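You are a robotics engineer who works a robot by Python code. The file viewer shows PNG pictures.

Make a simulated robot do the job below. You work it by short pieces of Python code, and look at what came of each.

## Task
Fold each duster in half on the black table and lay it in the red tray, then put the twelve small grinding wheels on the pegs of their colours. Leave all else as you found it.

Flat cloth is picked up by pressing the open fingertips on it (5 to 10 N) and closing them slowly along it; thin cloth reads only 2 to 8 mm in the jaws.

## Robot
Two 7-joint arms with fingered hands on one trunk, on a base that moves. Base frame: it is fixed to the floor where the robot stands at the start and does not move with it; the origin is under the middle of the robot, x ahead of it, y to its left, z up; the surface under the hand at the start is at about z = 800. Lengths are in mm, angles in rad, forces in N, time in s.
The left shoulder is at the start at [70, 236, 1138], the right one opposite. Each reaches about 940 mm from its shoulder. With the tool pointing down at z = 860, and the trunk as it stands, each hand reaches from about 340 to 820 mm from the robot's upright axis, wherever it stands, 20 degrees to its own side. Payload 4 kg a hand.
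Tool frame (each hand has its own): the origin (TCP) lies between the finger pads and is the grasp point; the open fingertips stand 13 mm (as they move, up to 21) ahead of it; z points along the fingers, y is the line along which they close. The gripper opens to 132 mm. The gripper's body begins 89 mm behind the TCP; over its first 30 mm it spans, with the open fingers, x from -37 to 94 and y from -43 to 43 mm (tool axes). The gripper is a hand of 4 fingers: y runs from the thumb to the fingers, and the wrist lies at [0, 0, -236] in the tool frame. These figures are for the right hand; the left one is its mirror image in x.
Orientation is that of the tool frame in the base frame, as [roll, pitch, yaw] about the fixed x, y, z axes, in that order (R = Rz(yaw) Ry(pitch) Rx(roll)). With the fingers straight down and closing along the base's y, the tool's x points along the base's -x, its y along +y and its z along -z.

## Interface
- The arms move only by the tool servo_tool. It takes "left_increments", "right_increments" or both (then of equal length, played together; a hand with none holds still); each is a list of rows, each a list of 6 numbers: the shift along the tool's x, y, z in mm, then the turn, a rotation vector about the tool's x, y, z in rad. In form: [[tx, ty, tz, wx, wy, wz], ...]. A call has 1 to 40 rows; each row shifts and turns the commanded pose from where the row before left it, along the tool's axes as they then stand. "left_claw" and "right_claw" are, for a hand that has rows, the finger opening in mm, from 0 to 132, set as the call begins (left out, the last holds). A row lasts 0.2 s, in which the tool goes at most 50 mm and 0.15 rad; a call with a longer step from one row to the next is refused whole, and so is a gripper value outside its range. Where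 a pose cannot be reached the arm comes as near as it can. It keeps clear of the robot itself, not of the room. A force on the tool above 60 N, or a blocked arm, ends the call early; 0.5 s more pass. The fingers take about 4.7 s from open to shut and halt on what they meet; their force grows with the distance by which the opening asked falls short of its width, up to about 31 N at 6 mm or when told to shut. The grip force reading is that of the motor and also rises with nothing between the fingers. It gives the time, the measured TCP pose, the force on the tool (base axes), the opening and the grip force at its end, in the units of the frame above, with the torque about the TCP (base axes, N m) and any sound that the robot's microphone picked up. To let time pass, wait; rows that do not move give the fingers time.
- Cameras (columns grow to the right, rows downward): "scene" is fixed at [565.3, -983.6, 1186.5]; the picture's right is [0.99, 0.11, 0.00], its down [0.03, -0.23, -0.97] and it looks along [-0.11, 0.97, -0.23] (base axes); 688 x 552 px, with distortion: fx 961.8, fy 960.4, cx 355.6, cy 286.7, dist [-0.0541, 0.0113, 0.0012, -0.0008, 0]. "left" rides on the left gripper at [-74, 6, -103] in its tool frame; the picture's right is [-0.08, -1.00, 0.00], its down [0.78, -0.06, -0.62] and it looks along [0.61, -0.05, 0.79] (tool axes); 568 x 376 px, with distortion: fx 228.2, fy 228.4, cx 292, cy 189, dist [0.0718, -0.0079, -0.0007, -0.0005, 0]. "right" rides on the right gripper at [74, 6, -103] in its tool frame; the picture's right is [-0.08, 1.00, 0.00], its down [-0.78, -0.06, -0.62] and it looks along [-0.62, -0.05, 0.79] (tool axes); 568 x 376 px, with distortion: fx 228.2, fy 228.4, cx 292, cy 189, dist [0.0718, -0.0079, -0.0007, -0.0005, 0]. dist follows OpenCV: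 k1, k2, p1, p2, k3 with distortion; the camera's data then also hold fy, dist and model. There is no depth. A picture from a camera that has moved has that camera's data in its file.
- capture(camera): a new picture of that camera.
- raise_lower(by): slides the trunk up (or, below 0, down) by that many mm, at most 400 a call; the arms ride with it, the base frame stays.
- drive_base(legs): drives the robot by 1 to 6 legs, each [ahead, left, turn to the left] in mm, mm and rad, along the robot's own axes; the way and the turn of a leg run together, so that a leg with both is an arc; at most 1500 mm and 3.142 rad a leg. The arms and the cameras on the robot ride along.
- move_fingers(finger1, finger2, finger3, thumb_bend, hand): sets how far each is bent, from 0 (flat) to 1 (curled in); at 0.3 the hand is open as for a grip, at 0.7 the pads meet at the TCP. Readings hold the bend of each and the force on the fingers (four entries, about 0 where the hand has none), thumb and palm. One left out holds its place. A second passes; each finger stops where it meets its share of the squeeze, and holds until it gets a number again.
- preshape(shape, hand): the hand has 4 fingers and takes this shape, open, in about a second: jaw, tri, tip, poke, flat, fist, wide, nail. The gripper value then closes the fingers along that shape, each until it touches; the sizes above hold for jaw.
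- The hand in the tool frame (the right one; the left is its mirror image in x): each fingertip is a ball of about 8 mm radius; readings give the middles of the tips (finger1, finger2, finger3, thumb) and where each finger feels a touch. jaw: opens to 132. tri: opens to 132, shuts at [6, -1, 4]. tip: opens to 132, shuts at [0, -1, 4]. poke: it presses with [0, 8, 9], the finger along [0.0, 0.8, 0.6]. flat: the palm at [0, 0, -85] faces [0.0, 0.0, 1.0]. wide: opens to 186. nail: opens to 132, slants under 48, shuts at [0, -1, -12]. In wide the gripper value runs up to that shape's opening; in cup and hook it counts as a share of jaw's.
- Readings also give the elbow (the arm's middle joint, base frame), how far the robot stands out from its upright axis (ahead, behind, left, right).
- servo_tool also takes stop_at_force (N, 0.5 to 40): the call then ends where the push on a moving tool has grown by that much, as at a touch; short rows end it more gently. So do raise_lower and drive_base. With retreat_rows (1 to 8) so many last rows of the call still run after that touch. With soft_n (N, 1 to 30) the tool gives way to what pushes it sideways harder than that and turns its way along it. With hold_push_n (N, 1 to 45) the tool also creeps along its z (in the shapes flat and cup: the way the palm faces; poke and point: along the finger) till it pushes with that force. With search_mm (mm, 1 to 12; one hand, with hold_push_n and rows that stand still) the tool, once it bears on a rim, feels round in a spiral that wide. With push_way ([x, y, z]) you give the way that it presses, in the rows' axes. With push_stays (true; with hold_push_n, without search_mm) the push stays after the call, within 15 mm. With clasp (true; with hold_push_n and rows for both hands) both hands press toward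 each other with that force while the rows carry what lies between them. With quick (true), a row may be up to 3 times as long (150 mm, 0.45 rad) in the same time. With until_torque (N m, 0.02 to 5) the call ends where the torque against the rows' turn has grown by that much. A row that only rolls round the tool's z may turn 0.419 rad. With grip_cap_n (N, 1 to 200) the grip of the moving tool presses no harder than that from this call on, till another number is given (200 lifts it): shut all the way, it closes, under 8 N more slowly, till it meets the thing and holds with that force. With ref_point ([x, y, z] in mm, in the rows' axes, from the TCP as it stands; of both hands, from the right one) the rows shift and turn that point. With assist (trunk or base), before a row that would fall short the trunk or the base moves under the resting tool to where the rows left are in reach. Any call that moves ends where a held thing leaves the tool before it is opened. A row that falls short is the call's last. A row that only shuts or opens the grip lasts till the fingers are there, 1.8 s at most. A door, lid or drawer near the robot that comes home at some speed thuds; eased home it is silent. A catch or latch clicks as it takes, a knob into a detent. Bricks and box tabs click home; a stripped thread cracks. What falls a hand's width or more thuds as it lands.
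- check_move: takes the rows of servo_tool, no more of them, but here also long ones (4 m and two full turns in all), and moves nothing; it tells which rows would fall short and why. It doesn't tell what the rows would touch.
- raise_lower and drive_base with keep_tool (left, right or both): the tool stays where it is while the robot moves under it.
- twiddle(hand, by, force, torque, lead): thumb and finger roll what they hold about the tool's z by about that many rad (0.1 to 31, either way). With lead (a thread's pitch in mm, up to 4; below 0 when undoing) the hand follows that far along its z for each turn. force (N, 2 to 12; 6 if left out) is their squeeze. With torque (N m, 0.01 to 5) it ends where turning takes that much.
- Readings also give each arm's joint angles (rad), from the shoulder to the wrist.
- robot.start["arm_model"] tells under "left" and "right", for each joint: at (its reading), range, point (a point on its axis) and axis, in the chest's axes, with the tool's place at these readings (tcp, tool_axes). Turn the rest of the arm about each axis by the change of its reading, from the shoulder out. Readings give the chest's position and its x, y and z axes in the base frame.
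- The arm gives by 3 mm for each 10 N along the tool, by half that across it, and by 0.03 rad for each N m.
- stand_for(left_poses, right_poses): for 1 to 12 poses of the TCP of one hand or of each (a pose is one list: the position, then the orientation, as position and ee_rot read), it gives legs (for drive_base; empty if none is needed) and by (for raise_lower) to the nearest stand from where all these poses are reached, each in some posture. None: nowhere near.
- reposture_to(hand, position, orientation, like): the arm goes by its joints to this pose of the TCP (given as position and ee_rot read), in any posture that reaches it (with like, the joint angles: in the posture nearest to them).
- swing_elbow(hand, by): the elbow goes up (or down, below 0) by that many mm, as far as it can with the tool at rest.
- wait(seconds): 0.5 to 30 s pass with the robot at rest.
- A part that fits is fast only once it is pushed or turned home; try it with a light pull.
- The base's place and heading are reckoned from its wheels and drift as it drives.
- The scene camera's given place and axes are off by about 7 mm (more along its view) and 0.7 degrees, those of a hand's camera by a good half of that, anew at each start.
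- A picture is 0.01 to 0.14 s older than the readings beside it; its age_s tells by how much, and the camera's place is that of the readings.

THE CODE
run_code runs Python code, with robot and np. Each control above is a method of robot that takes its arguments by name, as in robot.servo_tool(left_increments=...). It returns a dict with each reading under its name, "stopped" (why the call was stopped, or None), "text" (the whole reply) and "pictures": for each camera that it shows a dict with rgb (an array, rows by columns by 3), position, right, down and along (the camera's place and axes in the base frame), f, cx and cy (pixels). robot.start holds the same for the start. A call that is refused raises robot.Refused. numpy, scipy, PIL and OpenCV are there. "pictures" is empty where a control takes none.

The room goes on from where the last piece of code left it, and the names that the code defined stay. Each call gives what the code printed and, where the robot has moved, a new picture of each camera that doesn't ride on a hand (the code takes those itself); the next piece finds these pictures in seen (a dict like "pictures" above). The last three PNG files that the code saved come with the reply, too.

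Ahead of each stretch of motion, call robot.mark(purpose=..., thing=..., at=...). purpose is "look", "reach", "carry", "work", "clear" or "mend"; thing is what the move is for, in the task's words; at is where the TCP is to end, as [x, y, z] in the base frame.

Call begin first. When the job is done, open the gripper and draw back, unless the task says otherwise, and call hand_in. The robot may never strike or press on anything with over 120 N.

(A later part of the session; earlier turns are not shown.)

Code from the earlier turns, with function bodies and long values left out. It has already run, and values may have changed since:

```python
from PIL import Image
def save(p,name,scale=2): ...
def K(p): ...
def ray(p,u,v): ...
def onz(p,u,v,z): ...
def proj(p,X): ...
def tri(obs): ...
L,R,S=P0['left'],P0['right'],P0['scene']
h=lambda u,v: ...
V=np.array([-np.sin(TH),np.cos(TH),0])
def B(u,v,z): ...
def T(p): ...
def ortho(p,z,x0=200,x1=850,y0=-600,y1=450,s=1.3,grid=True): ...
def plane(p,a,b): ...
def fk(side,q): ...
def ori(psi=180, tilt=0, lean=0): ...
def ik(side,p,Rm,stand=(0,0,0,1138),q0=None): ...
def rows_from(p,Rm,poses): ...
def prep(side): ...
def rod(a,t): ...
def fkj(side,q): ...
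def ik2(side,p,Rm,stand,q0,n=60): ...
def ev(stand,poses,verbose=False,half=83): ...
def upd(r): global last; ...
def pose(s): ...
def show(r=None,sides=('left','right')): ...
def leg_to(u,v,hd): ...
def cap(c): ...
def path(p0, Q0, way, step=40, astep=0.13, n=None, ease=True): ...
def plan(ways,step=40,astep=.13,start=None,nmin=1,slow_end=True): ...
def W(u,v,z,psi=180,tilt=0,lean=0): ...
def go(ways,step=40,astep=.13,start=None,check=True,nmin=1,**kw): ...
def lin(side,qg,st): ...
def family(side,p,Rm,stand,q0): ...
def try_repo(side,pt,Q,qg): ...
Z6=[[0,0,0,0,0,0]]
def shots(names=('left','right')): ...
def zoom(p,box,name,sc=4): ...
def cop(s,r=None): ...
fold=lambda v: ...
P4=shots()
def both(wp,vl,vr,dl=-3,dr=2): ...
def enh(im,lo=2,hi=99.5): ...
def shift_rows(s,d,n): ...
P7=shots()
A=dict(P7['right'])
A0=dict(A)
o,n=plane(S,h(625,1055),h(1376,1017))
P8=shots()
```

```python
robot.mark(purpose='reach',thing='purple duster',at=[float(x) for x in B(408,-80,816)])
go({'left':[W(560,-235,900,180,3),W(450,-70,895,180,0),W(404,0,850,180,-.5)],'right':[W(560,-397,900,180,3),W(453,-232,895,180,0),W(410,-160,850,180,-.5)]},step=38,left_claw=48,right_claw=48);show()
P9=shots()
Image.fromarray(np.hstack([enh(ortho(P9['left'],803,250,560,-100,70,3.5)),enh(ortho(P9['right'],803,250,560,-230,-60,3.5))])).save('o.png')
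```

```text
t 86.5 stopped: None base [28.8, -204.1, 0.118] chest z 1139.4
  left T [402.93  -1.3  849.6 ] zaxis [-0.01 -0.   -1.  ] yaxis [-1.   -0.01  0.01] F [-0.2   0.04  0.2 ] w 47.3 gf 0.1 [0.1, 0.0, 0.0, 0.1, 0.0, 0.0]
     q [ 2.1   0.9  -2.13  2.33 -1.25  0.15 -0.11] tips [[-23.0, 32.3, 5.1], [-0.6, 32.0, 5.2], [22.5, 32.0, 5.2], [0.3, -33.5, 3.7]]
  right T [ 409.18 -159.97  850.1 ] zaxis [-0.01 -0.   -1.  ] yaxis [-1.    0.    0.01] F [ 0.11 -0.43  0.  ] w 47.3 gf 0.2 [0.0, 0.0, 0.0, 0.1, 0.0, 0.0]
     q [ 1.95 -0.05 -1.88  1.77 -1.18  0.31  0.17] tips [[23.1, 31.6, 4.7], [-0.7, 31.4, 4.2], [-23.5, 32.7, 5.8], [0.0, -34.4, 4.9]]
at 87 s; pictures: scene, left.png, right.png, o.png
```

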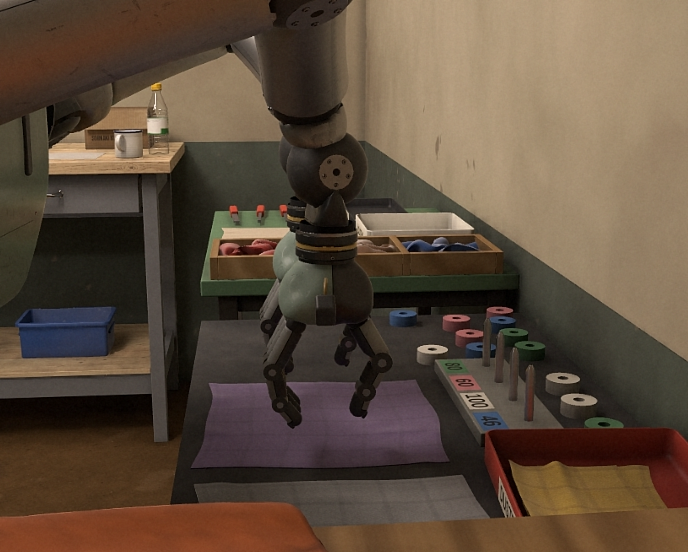

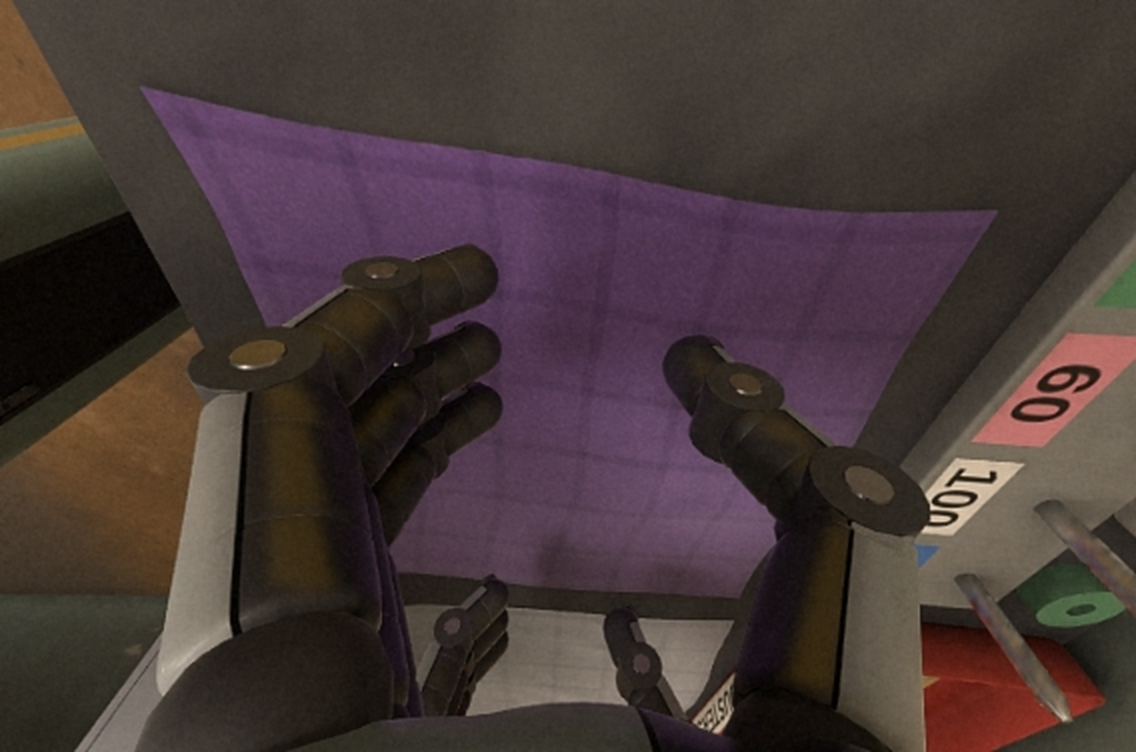

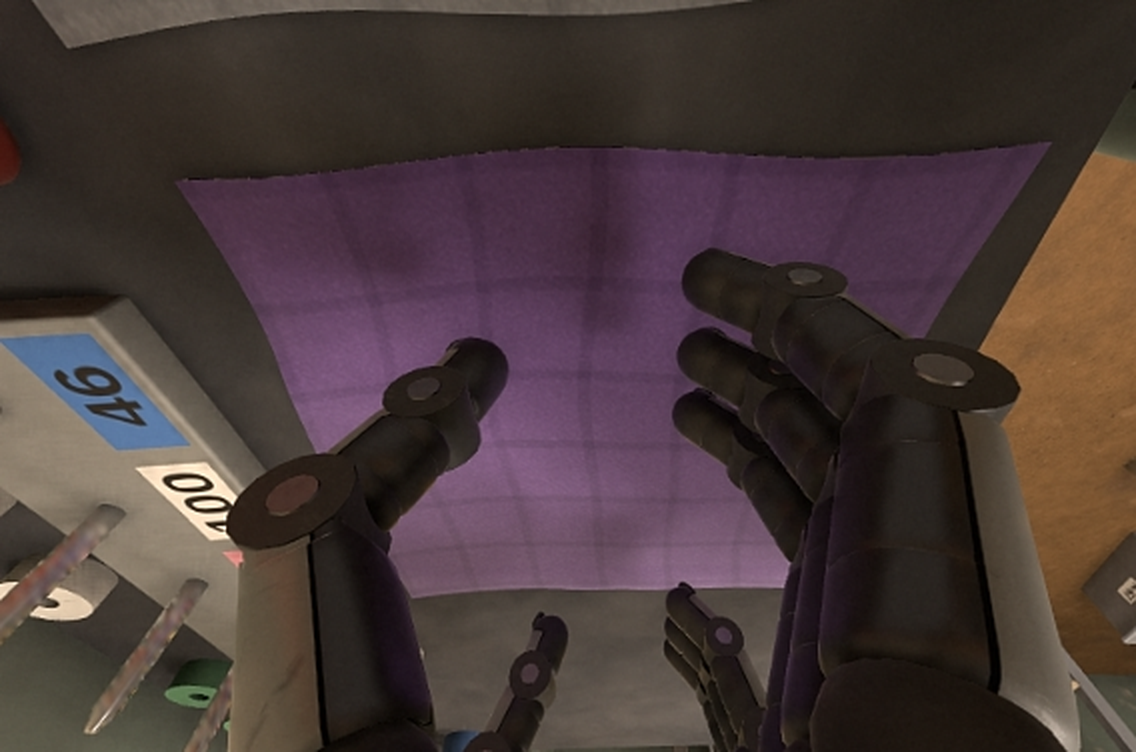

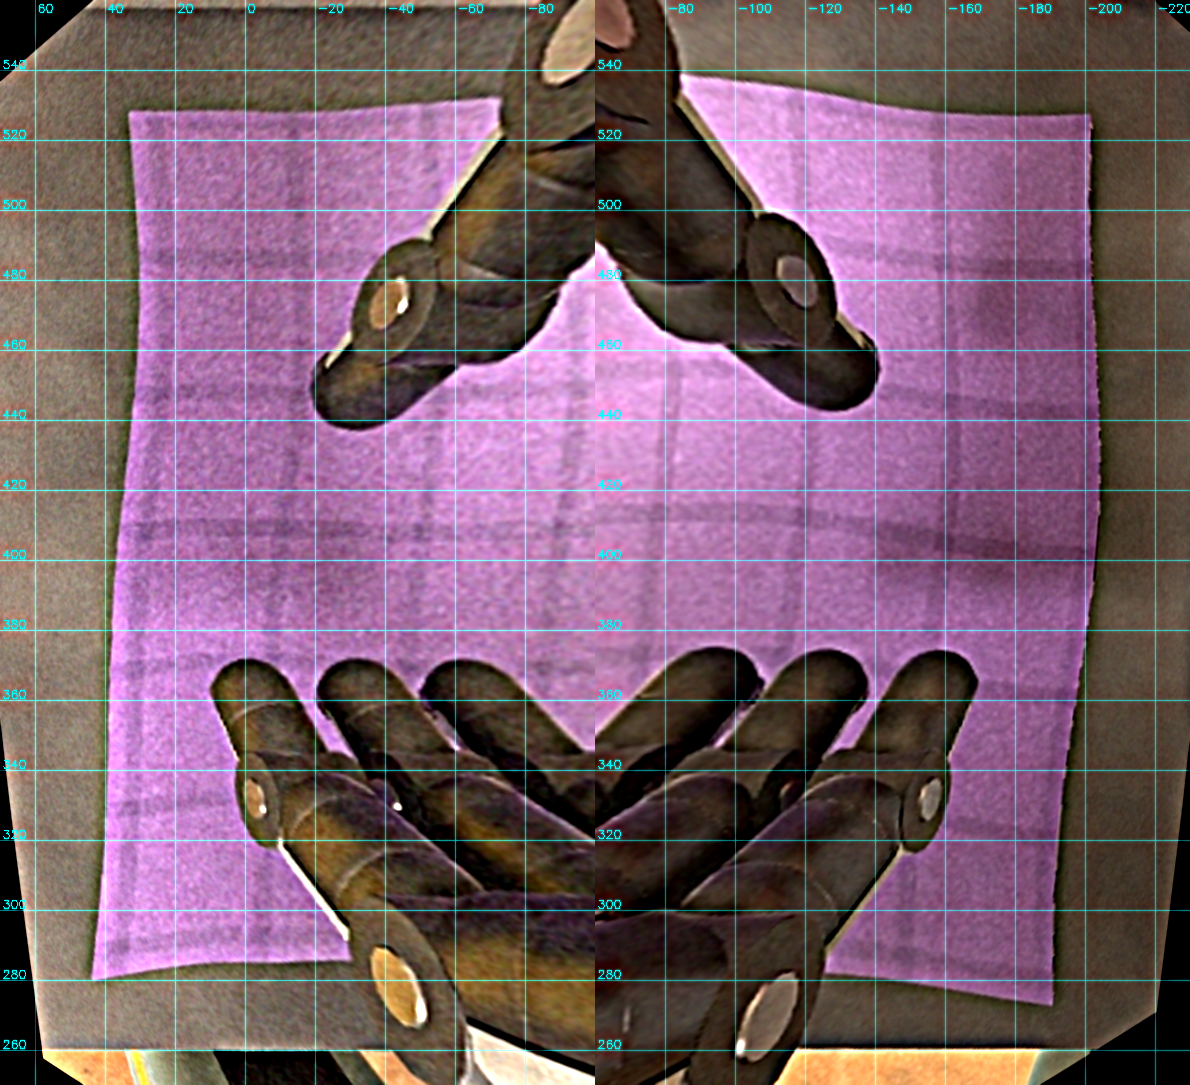

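```python
go({'left':[W(405,-3,819,180,-.5)],'right':[W(403.5,-162,819.5,180,-.5)]},step=12)
robot.mark(purpose='work',thing='purple duster',at=[float(x) for x in B(404,-82,816)])
r=upd(robot.servo_tool(left_increments=Z6*5,right_increments=Z6*5,hold_push_n=5));show();print(cop('left'),cop('right'))
```

```text
t 89.2 stopped: None base [28.9, -204.1, 0.118] chest z 1139.5
  left T [404.84  -2.93 815.8 ] zaxis [-0.01  0.   -1.  ] yaxis [-1.   -0.    0.01] F [-0.25 -1.17  5.  ] w 47.7 gf 0.0 [0.0, 0.0, 0.1, 0.0, 0.0, 0.0]
     q [ 2.01  0.87 -2.15  2.3  -1.22  0.06 -0.13] tips [[-23.0, 32.3, 5.1], [-0.6, 32.0, 5.2], [22.5, 32.0, 5.2], [0.3, -33.5, 3.7]]
  right T [ 403.26 -161.88  815.8 ] zaxis [-0.01  0.   -1.  ] yaxis [-1.   -0.01  0.01] F [1.3  0.34 4.5 ] w 47.7 gf 0.0 [0.0, 0.1, 0.0, 0.0, 1.6, 0.1]
     q [ 1.88 -0.05 -1.92  1.78 -1.14  0.24  0.17] tips [[23.1, 31.6, 4.7], [-0.7, 31.4, 4.2], [-23.5, 32.7, 5.8], [0.0, -34.4, 4.9]]
[ 3.91 -0.83] [-26.68  -7.96]
at 89 s; pictures: scene
```

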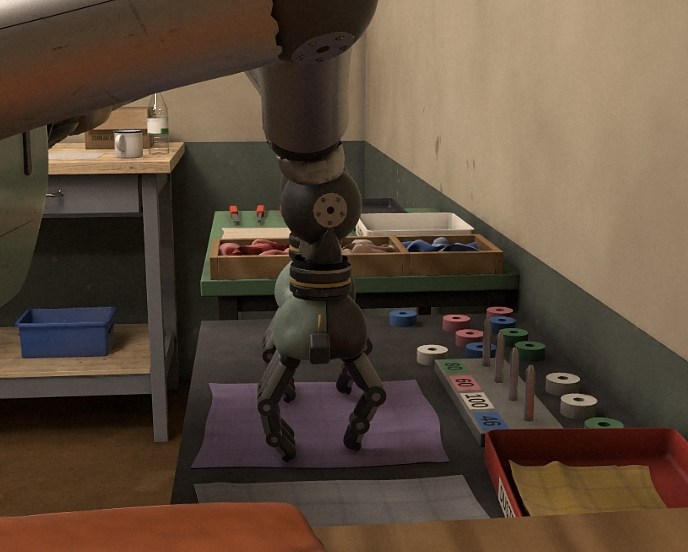

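```python
r=upd(robot.servo_tool(left_increments=Z6,right_increments=Z6,hold_push_n=5,left_claw=26,right_claw=26));show();print(cop('left'),cop('right'))
P9=shots()
Image.fromarray(np.hstack([enh(ortho(P9['left'],803,250,560,-100,70,3.5)),enh(ortho(P9['right'],803,250,560,-230,-60,3.5))])).save('o.png')
```

```text
t 90.7 stopped: stopped in row 1 (left hand): the held thing left the tool; the commanded pose is now the measured one base [28.8, -204.1, 0.118] chest z 1139.4
  left T [403.56  -3.17 816.2 ] zaxis [-0.01  0.   -1.  ] yaxis [-1.    0.    0.01] F [-1.84  0.49  3.4 ] w 28.8 gf 3.8 [0.0, 0.1, 0.0, 0.1, 0.0, 0.0]
     q [ 2.01  0.87 -2.15  2.3  -1.22  0.07 -0.13] tips [[-22.7, 23.5, 6.0], [0.4, 22.4, 5.1], [23.3, 25.1, 4.8], [0.4, -23.0, 2.8]]
  right T [ 401.43 -161.8   815.3 ] zaxis [-0.02  0.   -1.  ] yaxis [-1.   -0.01  0.02] F [0.43 0.11 1.  ] w 26.4 gf 6.9 [0.0, 0.0, 0.1, 0.0, 0.0, 0.0]
     q [ 1.88 -0.05 -1.92  1.78 -1.14  0.24  0.17] tips [[22.4, 21.4, 4.8], [-0.1, 18.9, 3.7], [-23.3, 18.7, 4.7], [0.0, -18.0, 1.5]]
[-32.44 -11.15] [-160.66   13.7 ]
at 91 s; pictures: scene, left.png, right.png, o.png
```

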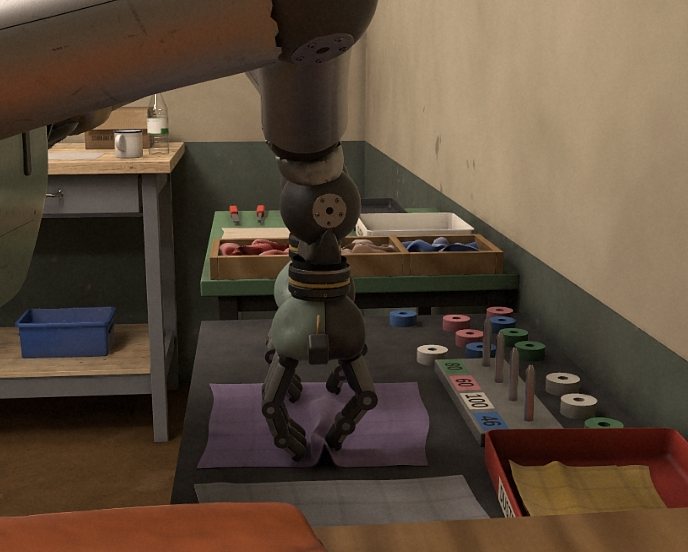

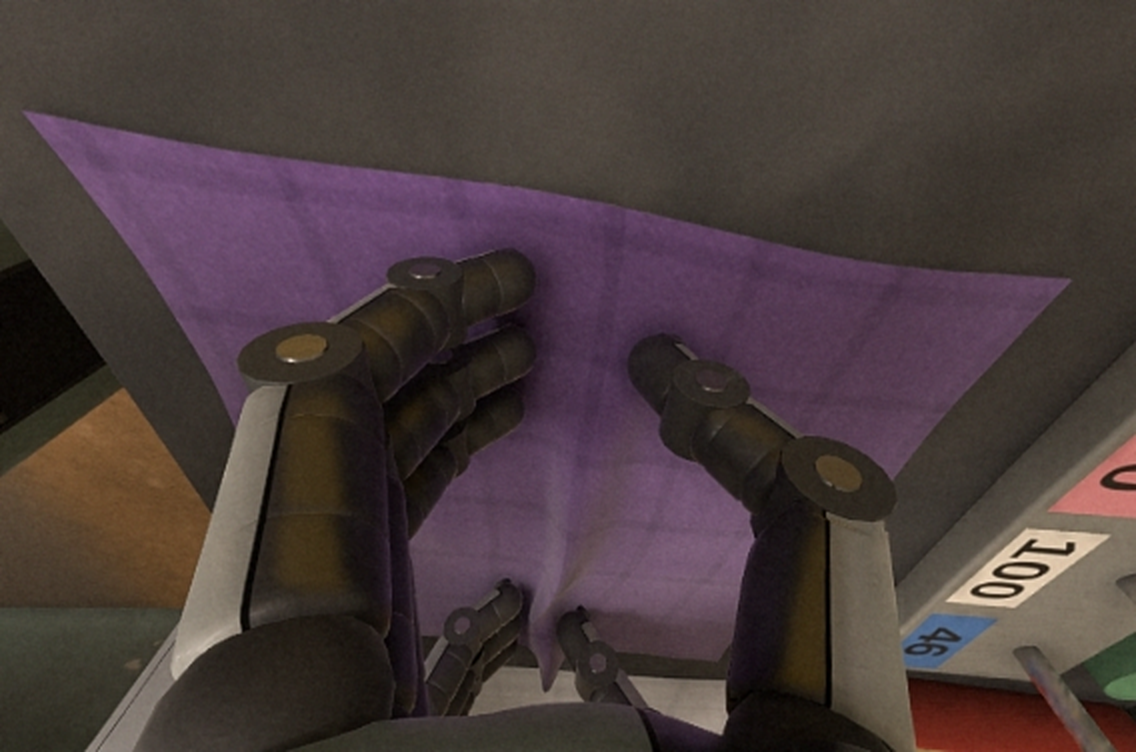

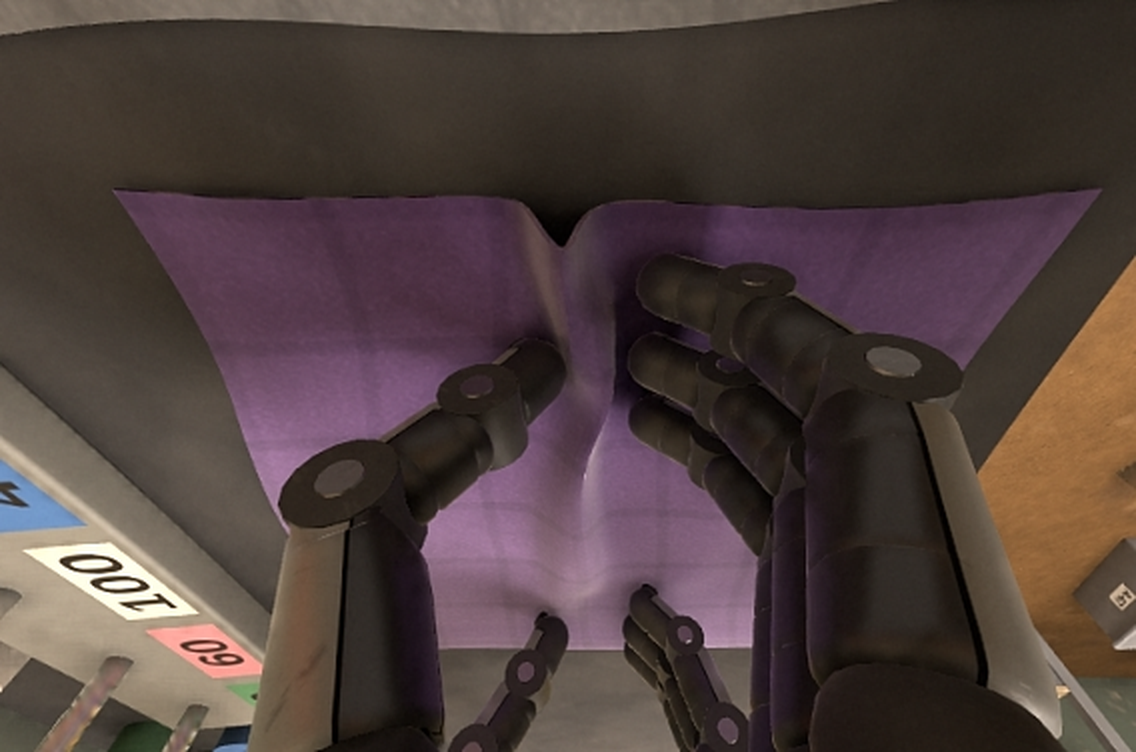

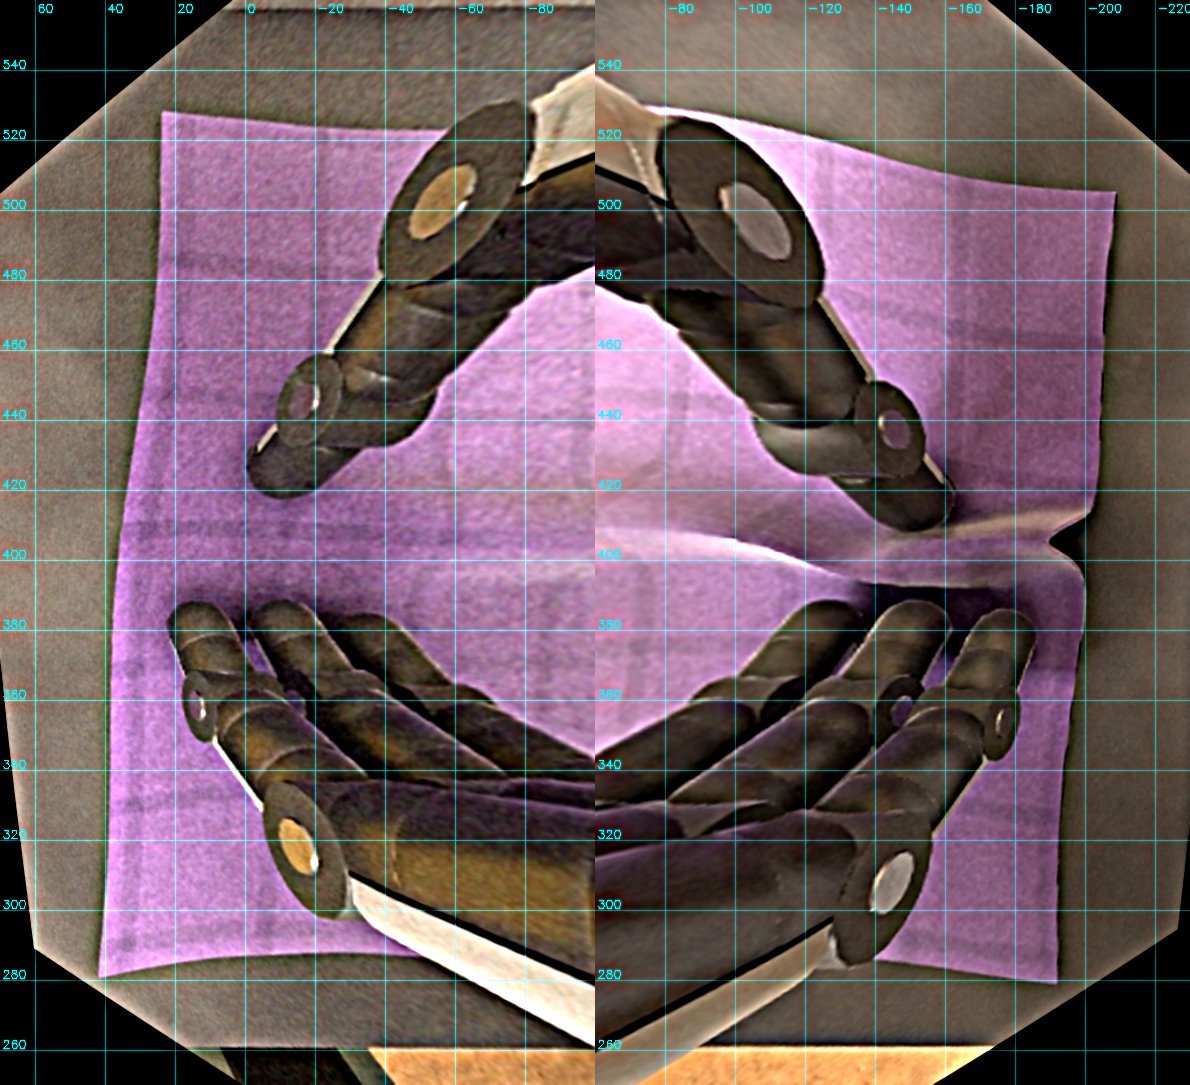

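```python
def tiltrow(s,deg,d=(0,0,0)):
    p,Q=pose(s);return [float(x) for x in np.r_[Q.T@B(*d),Q.T@(-V*np.radians(deg))]]
r=upd(robot.servo_tool(left_increments=[tiltrow('left',-2.2,(0,0,-.6))]+Z6*2,hold_push_n=5));show(sides=('left',));print(cop('left'))
r=upd(robot.servo_tool(left_increments=shift_rows('left',(-5,0,0),4)+Z6,right_increments=Z6*5,hold_push_n=4,left_claw=13,right_claw=13));show();print(cop('left'),cop('right'))
P9=shots()
Image.fromarray(np.hstack([enh(ortho(P9['left'],803,250,560,-100,70,3.5)),enh(ortho(P9['right'],803,250,560,-230,-60,3.5))])).save('o.png')
```

```text
t 91.8 stopped: None base [28.9, -204.1, 0.118] chest z 1139.4
  left T [403.89  -3.04 814.9 ] zaxis [-0.04  0.   -1.  ] yaxis [-1.    0.    0.04] F [-0.87 -0.73  5.9 ] w 22.4 gf 1.2 [0.1, 0.1, 0.1, 0.1, 0.0, 0.1]
     q [ 2.01  0.86 -2.15  2.27 -1.22  0.1  -0.15] tips [[-22.6, 18.9, 5.3], [-0.3, 17.9, 4.7], [22.8, 20.8, 5.2], [0.5, -16.9, 1.9]]
[25.57 -1.97]
t 93.3 stopped: None base [28.8, -204.1, 0.118] chest z 1139.4
  left T [398.97  -3.12 814.3 ] zaxis [-0.05  0.   -1.  ] yaxis [-1.    0.    0.05] F [ 0.74 -0.36  2.  ] w 15.0 gf 6.9 [0.0, 0.1, 0.1, 0.0, 0.0, 0.1]
     q [ 2.    0.87 -2.15  2.28 -1.22  0.1  -0.14] tips [[-22.5, 12.9, 3.5], [0.1, 11.8, 5.0], [23.1, 15.6, 4.7], [-0.5, -10.5, 0.9]]
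  right T [ 400.98 -162.01  815.2 ] zaxis [-0.02  0.   -1.  ] yaxis [-1.   -0.01  0.02] F [-3.22 -0.24  5.5 ] w 11.4 gf 3.0 [0.0, 0.1, 0.1, 0.0, 0.0, 0.1]
     q [ 1.88 -0.05 -1.92  1.78 -1.14  0.24  0.16] tips [[22.9, 12.2, 4.6], [-0.1, 12.2, 5.3], [-22.9, 12.4, 5.0], [-0.1, -10.7, 1.9]]
[22.68 10.51] [-28.83   4.27]
at 93 s; pictures: scene, left.png, right.png, o.png
```

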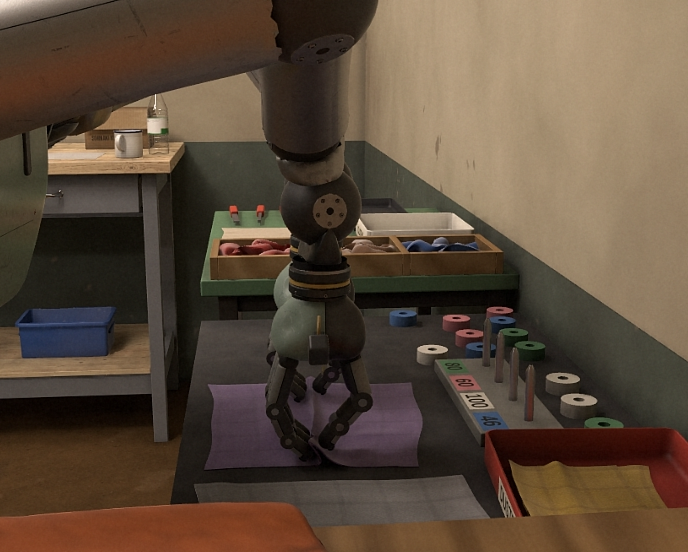

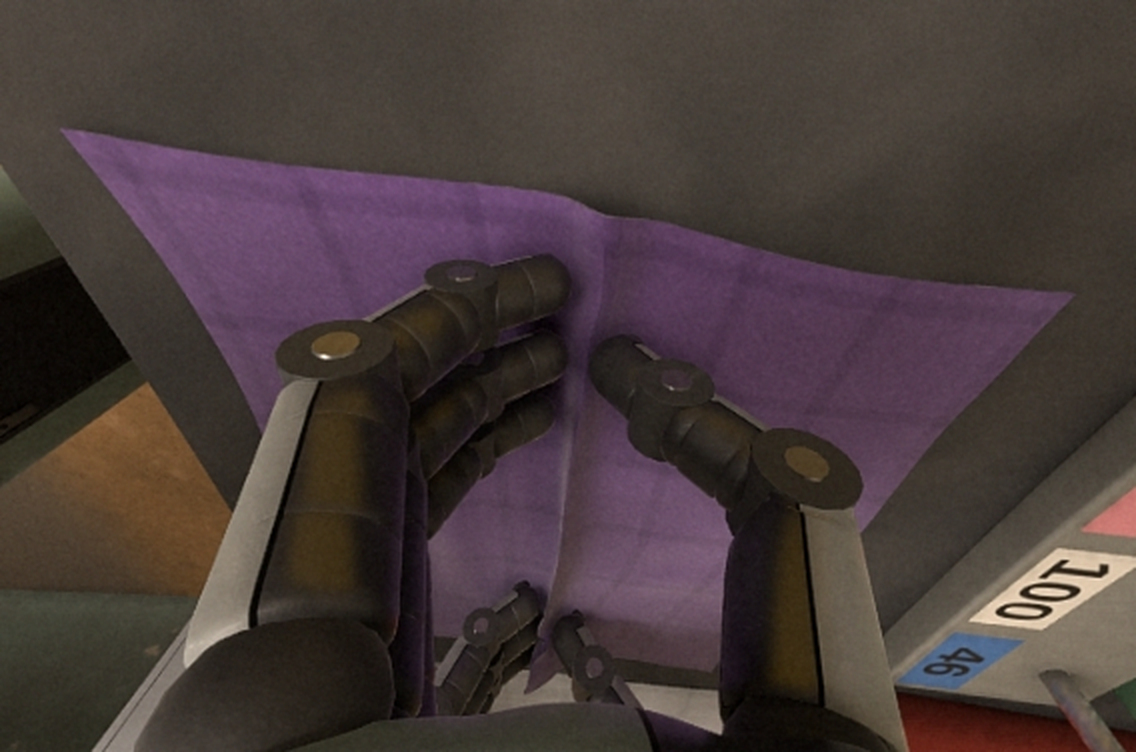

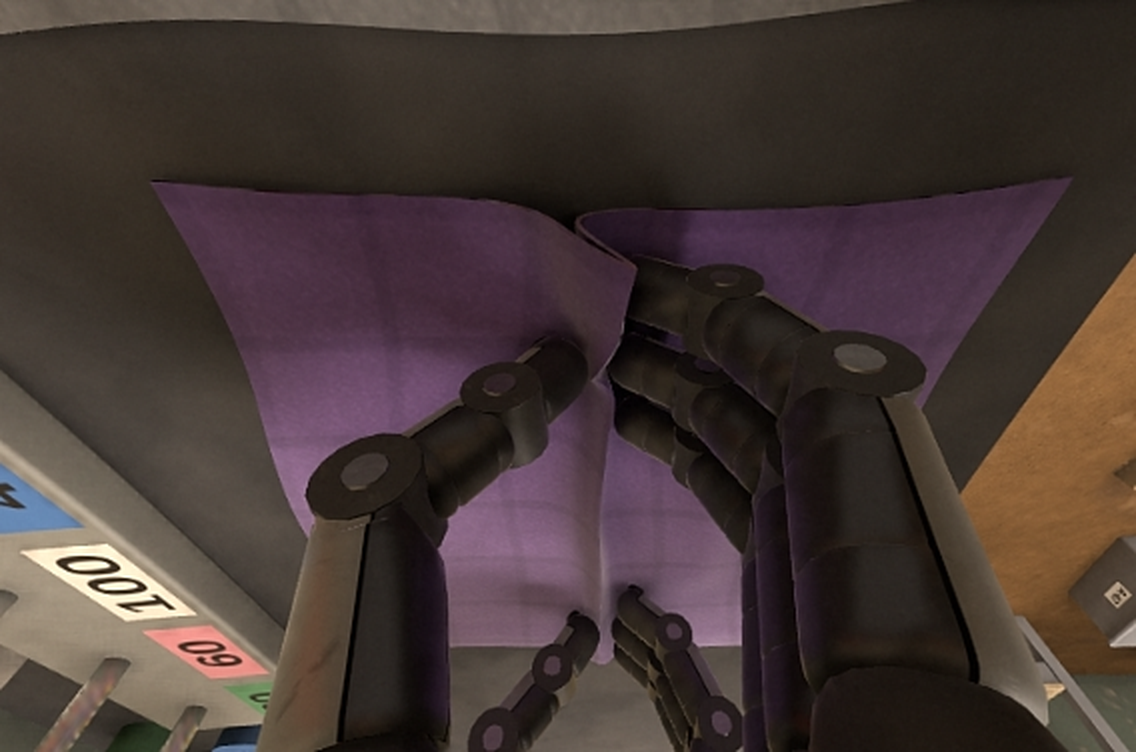

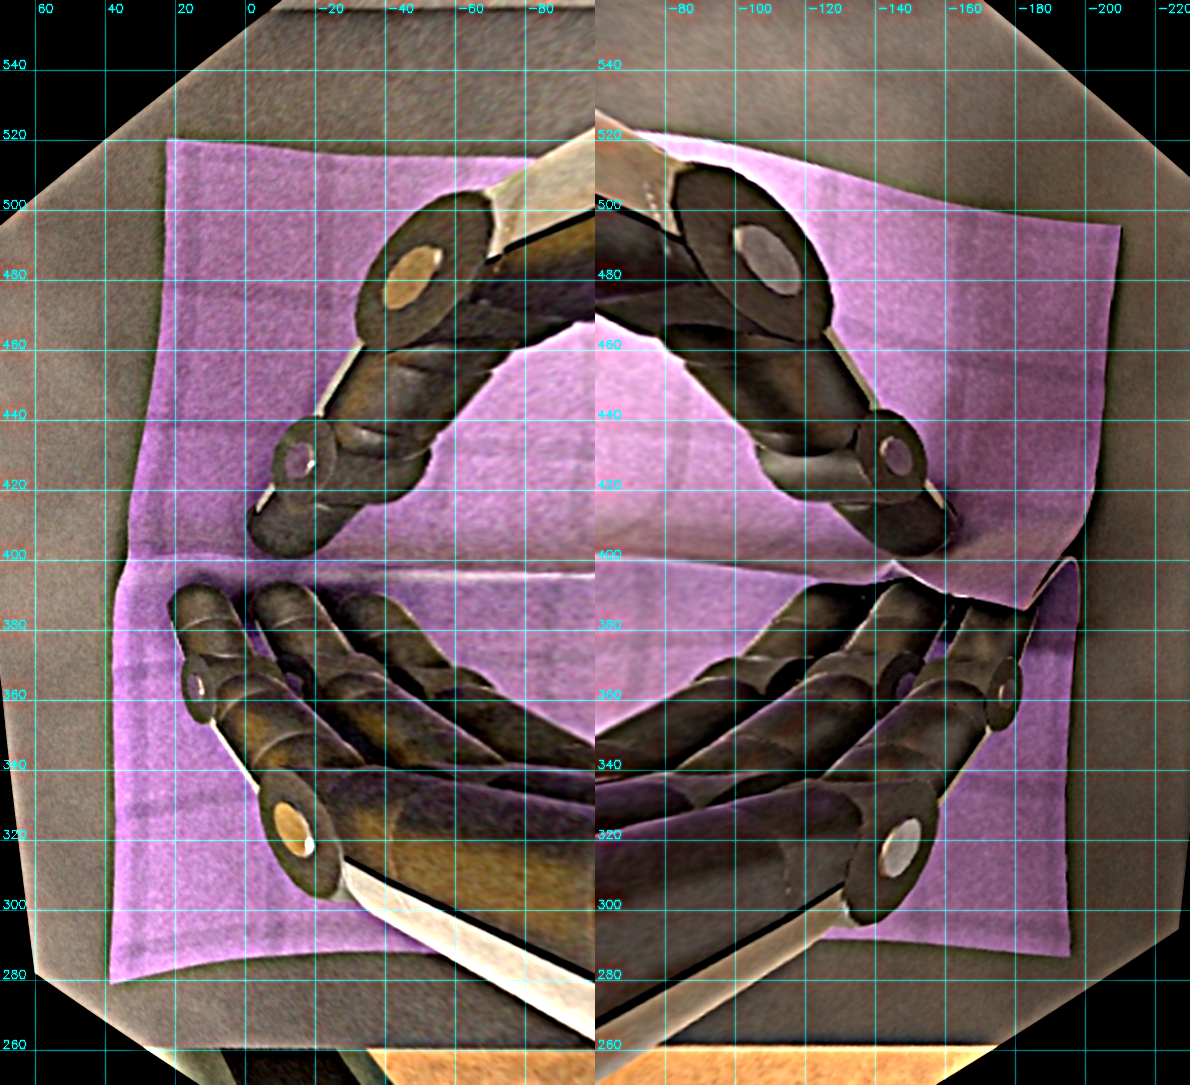

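```python
r=upd(robot.servo_tool(left_increments=[[0,0,-3.5,0,0,0]],right_increments=[[0,0,-2.5,0,0,0]]));show()
r=upd(robot.servo_tool(left_increments=[tiltrow('left',.8,(2,0,0))]+Z6*3,right_increments=Z6*4,left_claw=38,right_claw=2,grip_cap_n=7));show()
r=upd(robot.servo_tool(left_increments=[[0,0,2,0,0,0]]+Z6*4,hold_push_n=6));show(sides=('left',));print(cop('left'))
r=upd(robot.servo_tool(left_increments=Z6*3,hold_push_n=6,left_claw=13));show();print(cop('left'))
P9=shots()
Image.fromarray(np.hstack([enh(ortho(P9['left'],803,250,560,-100,70,3.5)),enh(ortho(P9['right'],803,250,560,-230,-60,3.5))])).save('o.png')
```

```text
t 94.2 stopped: stopped in row 1 (left hand): the held thing left the tool; the commanded pose is now the measured one base [28.9, -204.1, 0.118] chest z 1139.4
  left T [398.87  -3.1  816.4 ] zaxis [-0.05  0.   -1.  ] yaxis [-1.    0.    0.05] F [-0.45 -0.21  0.4 ] w 14.3 gf 0.0 [0.0, 0.1, 0.0, 0.1, 0.0, 0.1]
     q [ 2.01  0.87 -2.15  2.29 -1.23  0.11 -0.14] tips [[-22.5, 13.5, 5.5], [0.1, 14.0, 5.0], [22.8, 13.7, 4.7], [-0.5, -14.9, 2.7]]
  right T [ 402.19 -162.06  816.2 ] zaxis [-0.01  0.   -1.  ] yaxis [-1.   -0.01  0.01] F [-0.17  0.14  0.8 ] w 10.8 gf 0.7 [0.1, 0.0, 0.0, 0.1, 0.0, 0.0]
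     q [ 1.88 -0.05 -1.92  1.78 -1.14  0.24  0.17] tips [[22.9, 12.2, 4.6], [0.3, 12.6, 5.6], [-22.2, 11.5, 5.0], [0.4, -13.0, 2.9]]
t 95.4 stopped: None base [28.9, -204.1, 0.118] chest z 1139.5
  left T [400.65  -3.37 816.9 ] zaxis [-0.03  0.   -1.  ] yaxis [-1.    0.    0.03] F [-0.36 -0.23  0.1 ] w 39.6 gf 0.1 [0.0, 0.1, 0.0, 0.0, 0.1, 0.1]
     q [ 2.01  0.87 -2.15  2.29 -1.22  0.09 -0.14] tips [[-22.5, 26.5, 5.3], [-0.3, 26.4, 5.3], [23.2, 27.4, 5.0], [0.0, -28.4, 3.3]]
  right T [ 402.   -162.02  816.1 ] zaxis [-0.01  0.   -1.  ] yaxis [-1.   -0.01  0.01] F [ 0.2  -0.04  0.3 ] w 7.0 gf 6.8 [0.0, 0.0, 0.0, 0.0, 0.1, 0.0]
     q [ 1.88 -0.05 -1.92  1.79 -1.14  0.24  0.17] tips [[22.4, 8.4, 3.7], [0.0, 10.4, 5.1], [-23.4, 8.7, 3.7], [-0.2, -7.7, 0.4]]
t 96.6 stopped: None base [28.8, -204.1, 0.118] chest z 1139.5
  left T [401.44  -3.54 816.4 ] zaxis [-0.03  0.   -1.  ] yaxis [-1.    0.    0.03] F [-0.48  0.61  6.4 ] w 38.7 gf 0.1 [0.1, 0.1, 0.0, 0.1, 0.1, 0.1]
     q [ 2.01  0.87 -2.15  2.29 -1.22  0.08 -0.14] tips [[-22.5, 26.5, 5.3], [-0.3, 26.4, 5.3], [23.2, 27.4, 5.0], [-0.4, -27.3, 3.3]]
[33.17  5.73]
t 98.1 stopped: None base [28.8, -204.1, 0.118] chest z 1139.5
  left T [401.3   -3.72 814.6 ] zaxis [-0.03  0.   -1.  ] yaxis [-1.    0.    0.03] F [-0.01 -0.51  1.8 ] w 16.9 gf 6.8 [0.0, 0.0, 0.1, 0.1, 0.1, 0.0]
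     q [ 2.    0.87 -2.15  2.29 -1.22  0.09 -0.14] tips [[-23.2, 14.4, 3.5], [0.7, 13.7, 4.1], [23.0, 14.7, 3.8], [-0.4, -13.0, 0.5]]
  right T [ 401.98 -162.12  816.2 ] zaxis [-0.01  0.   -1.  ] yaxis [-1.   -0.01  0.01] F [ 0.17 -0.14  0.2 ] w 6.8 gf 7.2 [0.0, 0.0, 0.0, 0.0, 0.1, 0.0]
     q [ 1.88 -0.05 -1.92  1.79 -1.14  0.24  0.17] tips [[22.4, 8.4, 3.7], [0.5, 8.6, 3.9], [-23.4, 8.7, 3.7], [-0.4, -9.3, 1.0]]
[1.16 5.43]
at 98 s; pictures: scene, left.png, right.png, o.png
```

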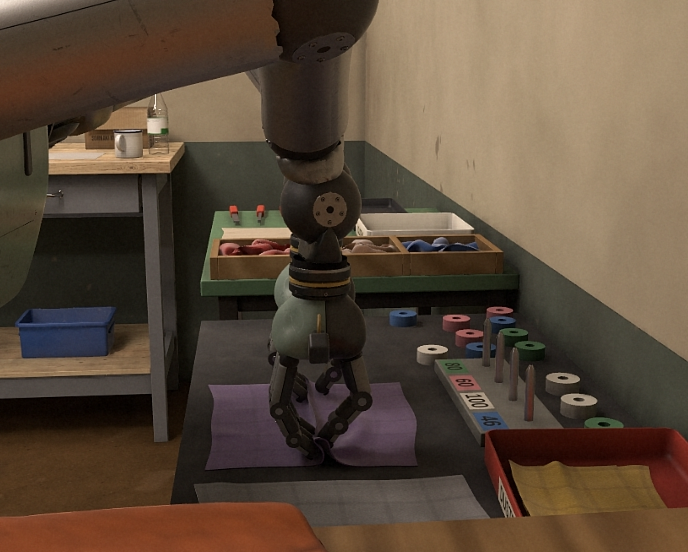

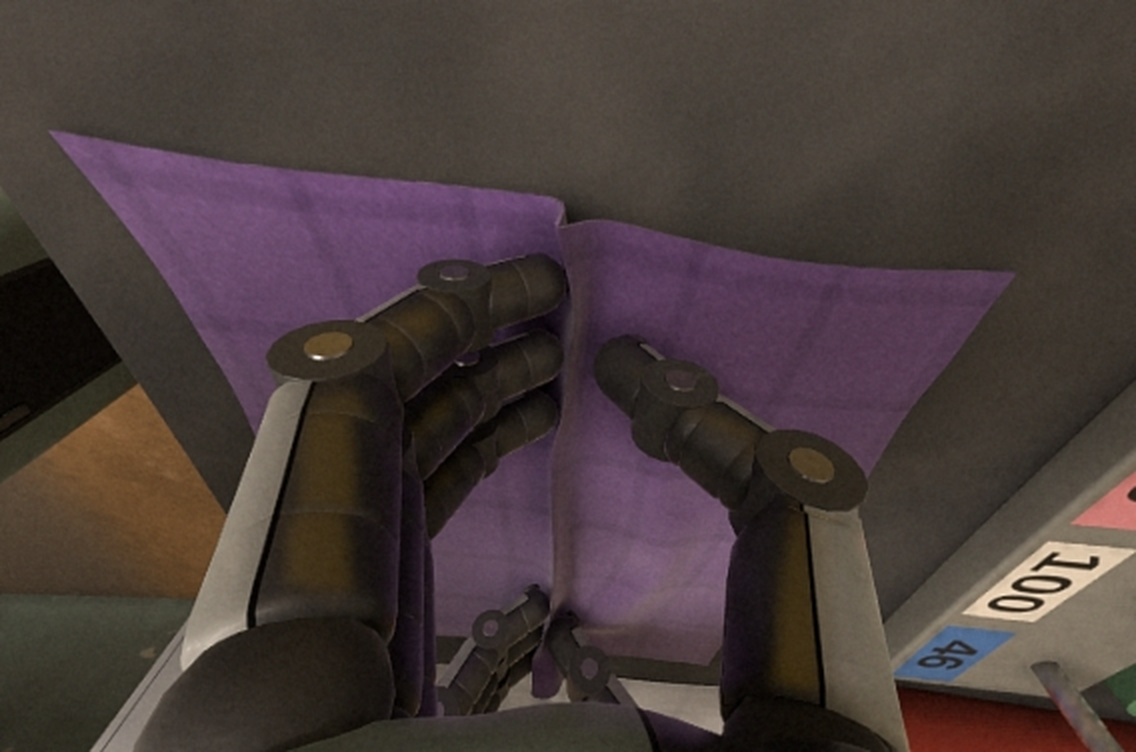

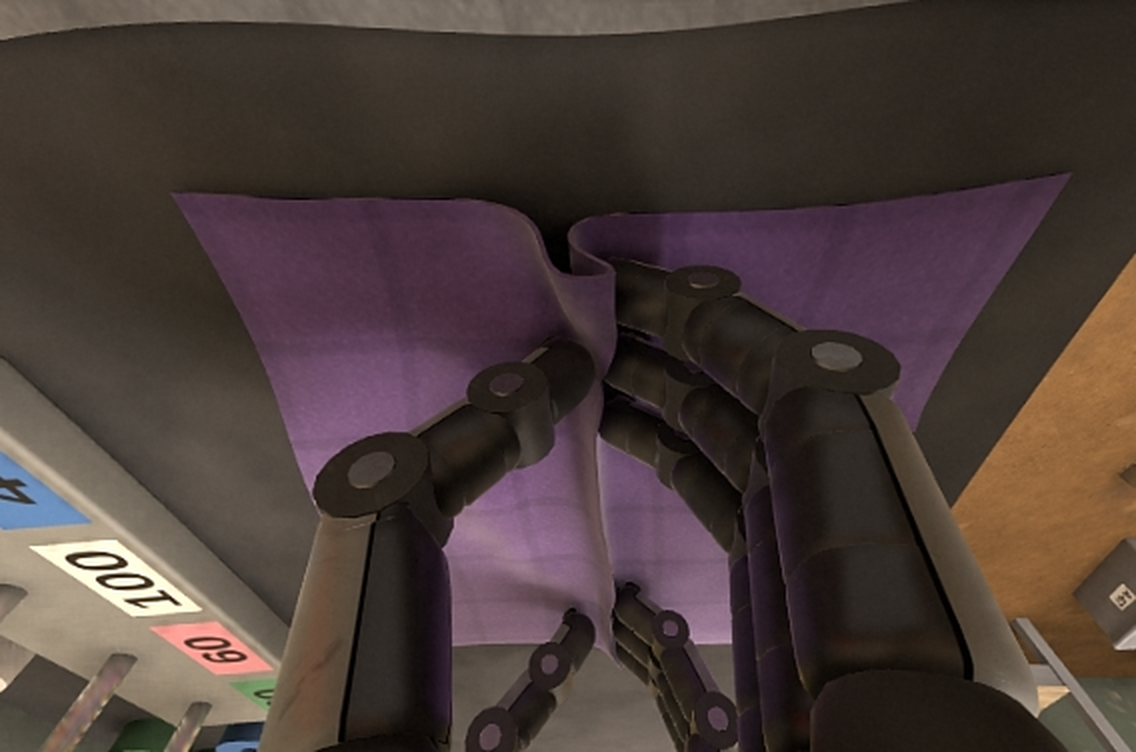

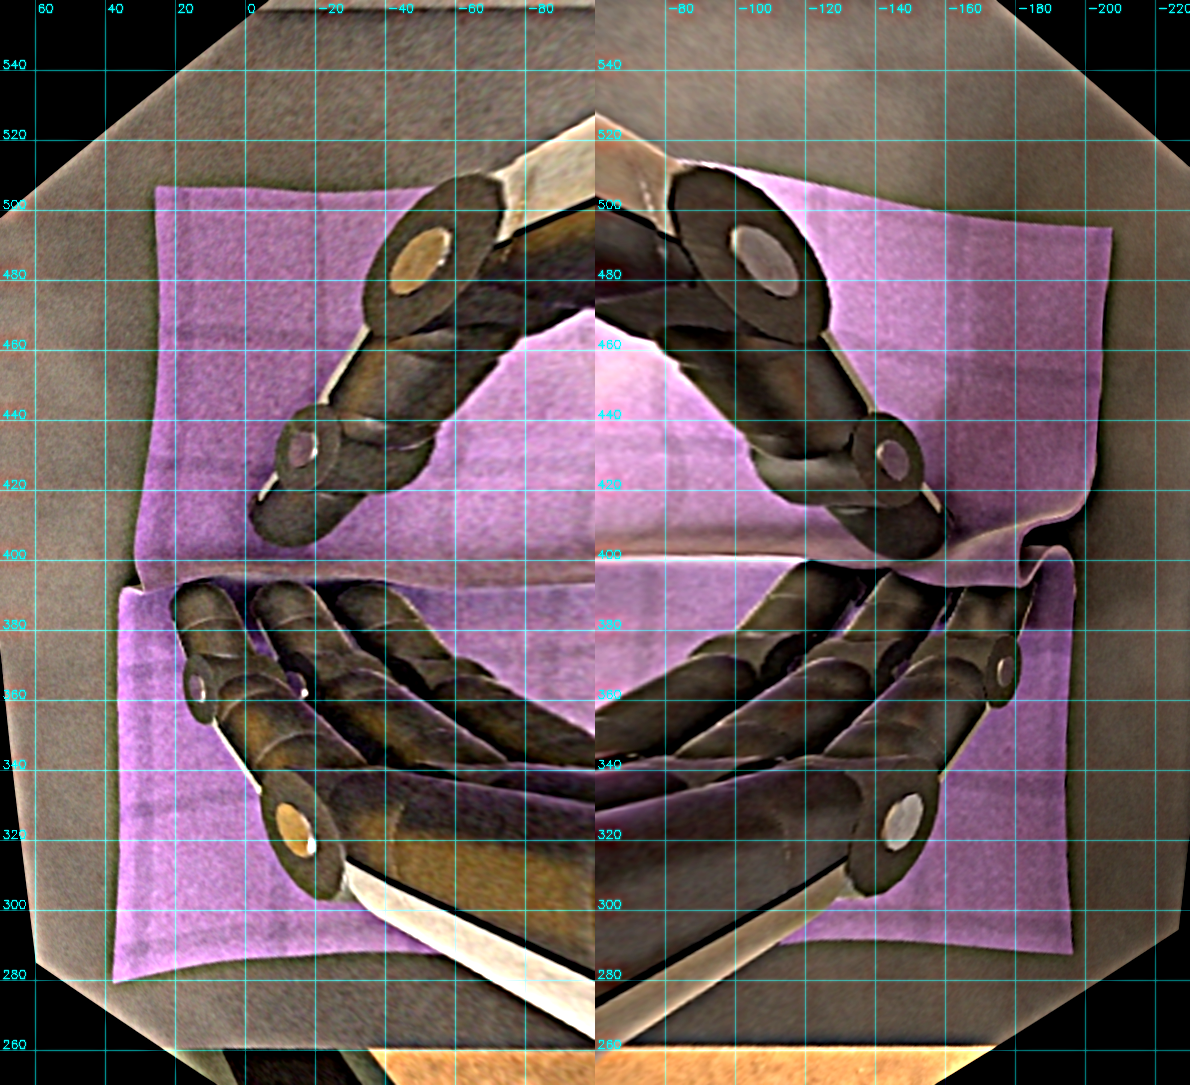

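```python
r=upd(robot.servo_tool(left_increments=shift_rows('left',(-3,0,.4),3)+Z6*2,left_claw=2,grip_cap_n=7));show(sides=('left',))
up=[[0,0,-4,0,0,0]]*6
r=upd(robot.servo_tool(left_increments=up,right_increments=up));show()
P9=shots()
```

```text
t 100.0 stopped: stopped in row 5 (left hand): the held thing left the tool; the commanded pose is now the measured one base [28.9, -204.0, 0.118] chest z 1139.6
  left T [398.12  -3.76 817.8 ] zaxis [-0.03  0.   -1.  ] yaxis [-1.    0.    0.03] F [-0.51  1.44  7.4 ] w 0.0 gf 3.1 [0.0, 0.1, 0.0, 0.0, 0.0, 0.0]
     q [ 2.01  0.88 -2.14  2.3  -1.23  0.09 -0.13] tips [[-22.2, 4.2, 6.2], [0.0, 9.3, 8.4], [23.2, 5.0, 5.7], [0.9, -7.8, 5.7]]
t 101.8 stopped: None base [28.8, -204.1, 0.118] chest z 1139.5
  left T [398.24  -3.68 838.8 ] zaxis [-0.03  0.   -1.  ] yaxis [-1.    0.    0.03] F [-0.07 -0.8   0.  ] w 0.0 gf 7.2 [0.1, 0.0, 0.0, 0.1, 0.0, 0.0]
     q [ 2.05  0.89 -2.11  2.31 -1.26  0.15 -0.12] tips [[-23.4, -1.8, 4.1], [0.2, 9.7, 7.4], [23.0, 1.5, 4.7], [0.0, -7.5, 5.6]]
  right T [ 402.37 -162.2   840.5 ] zaxis [-0.01  0.   -1.  ] yaxis [-1.   -0.01  0.01] F [ 0.19  0.88 -0.1 ] w 6.8 gf 7.2 [0.0, 0.0, 0.1, 0.0, 0.0, 0.0]
     q [ 1.92 -0.04 -1.88  1.8  -1.17  0.28  0.17] tips [[22.4, 8.4, 3.7], [0.5, 8.6, 3.9], [-23.4, 8.7, 3.7], [-0.4, -9.3, 1.0]]
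at 102 s; pictures: scene, left.png, right.png
```

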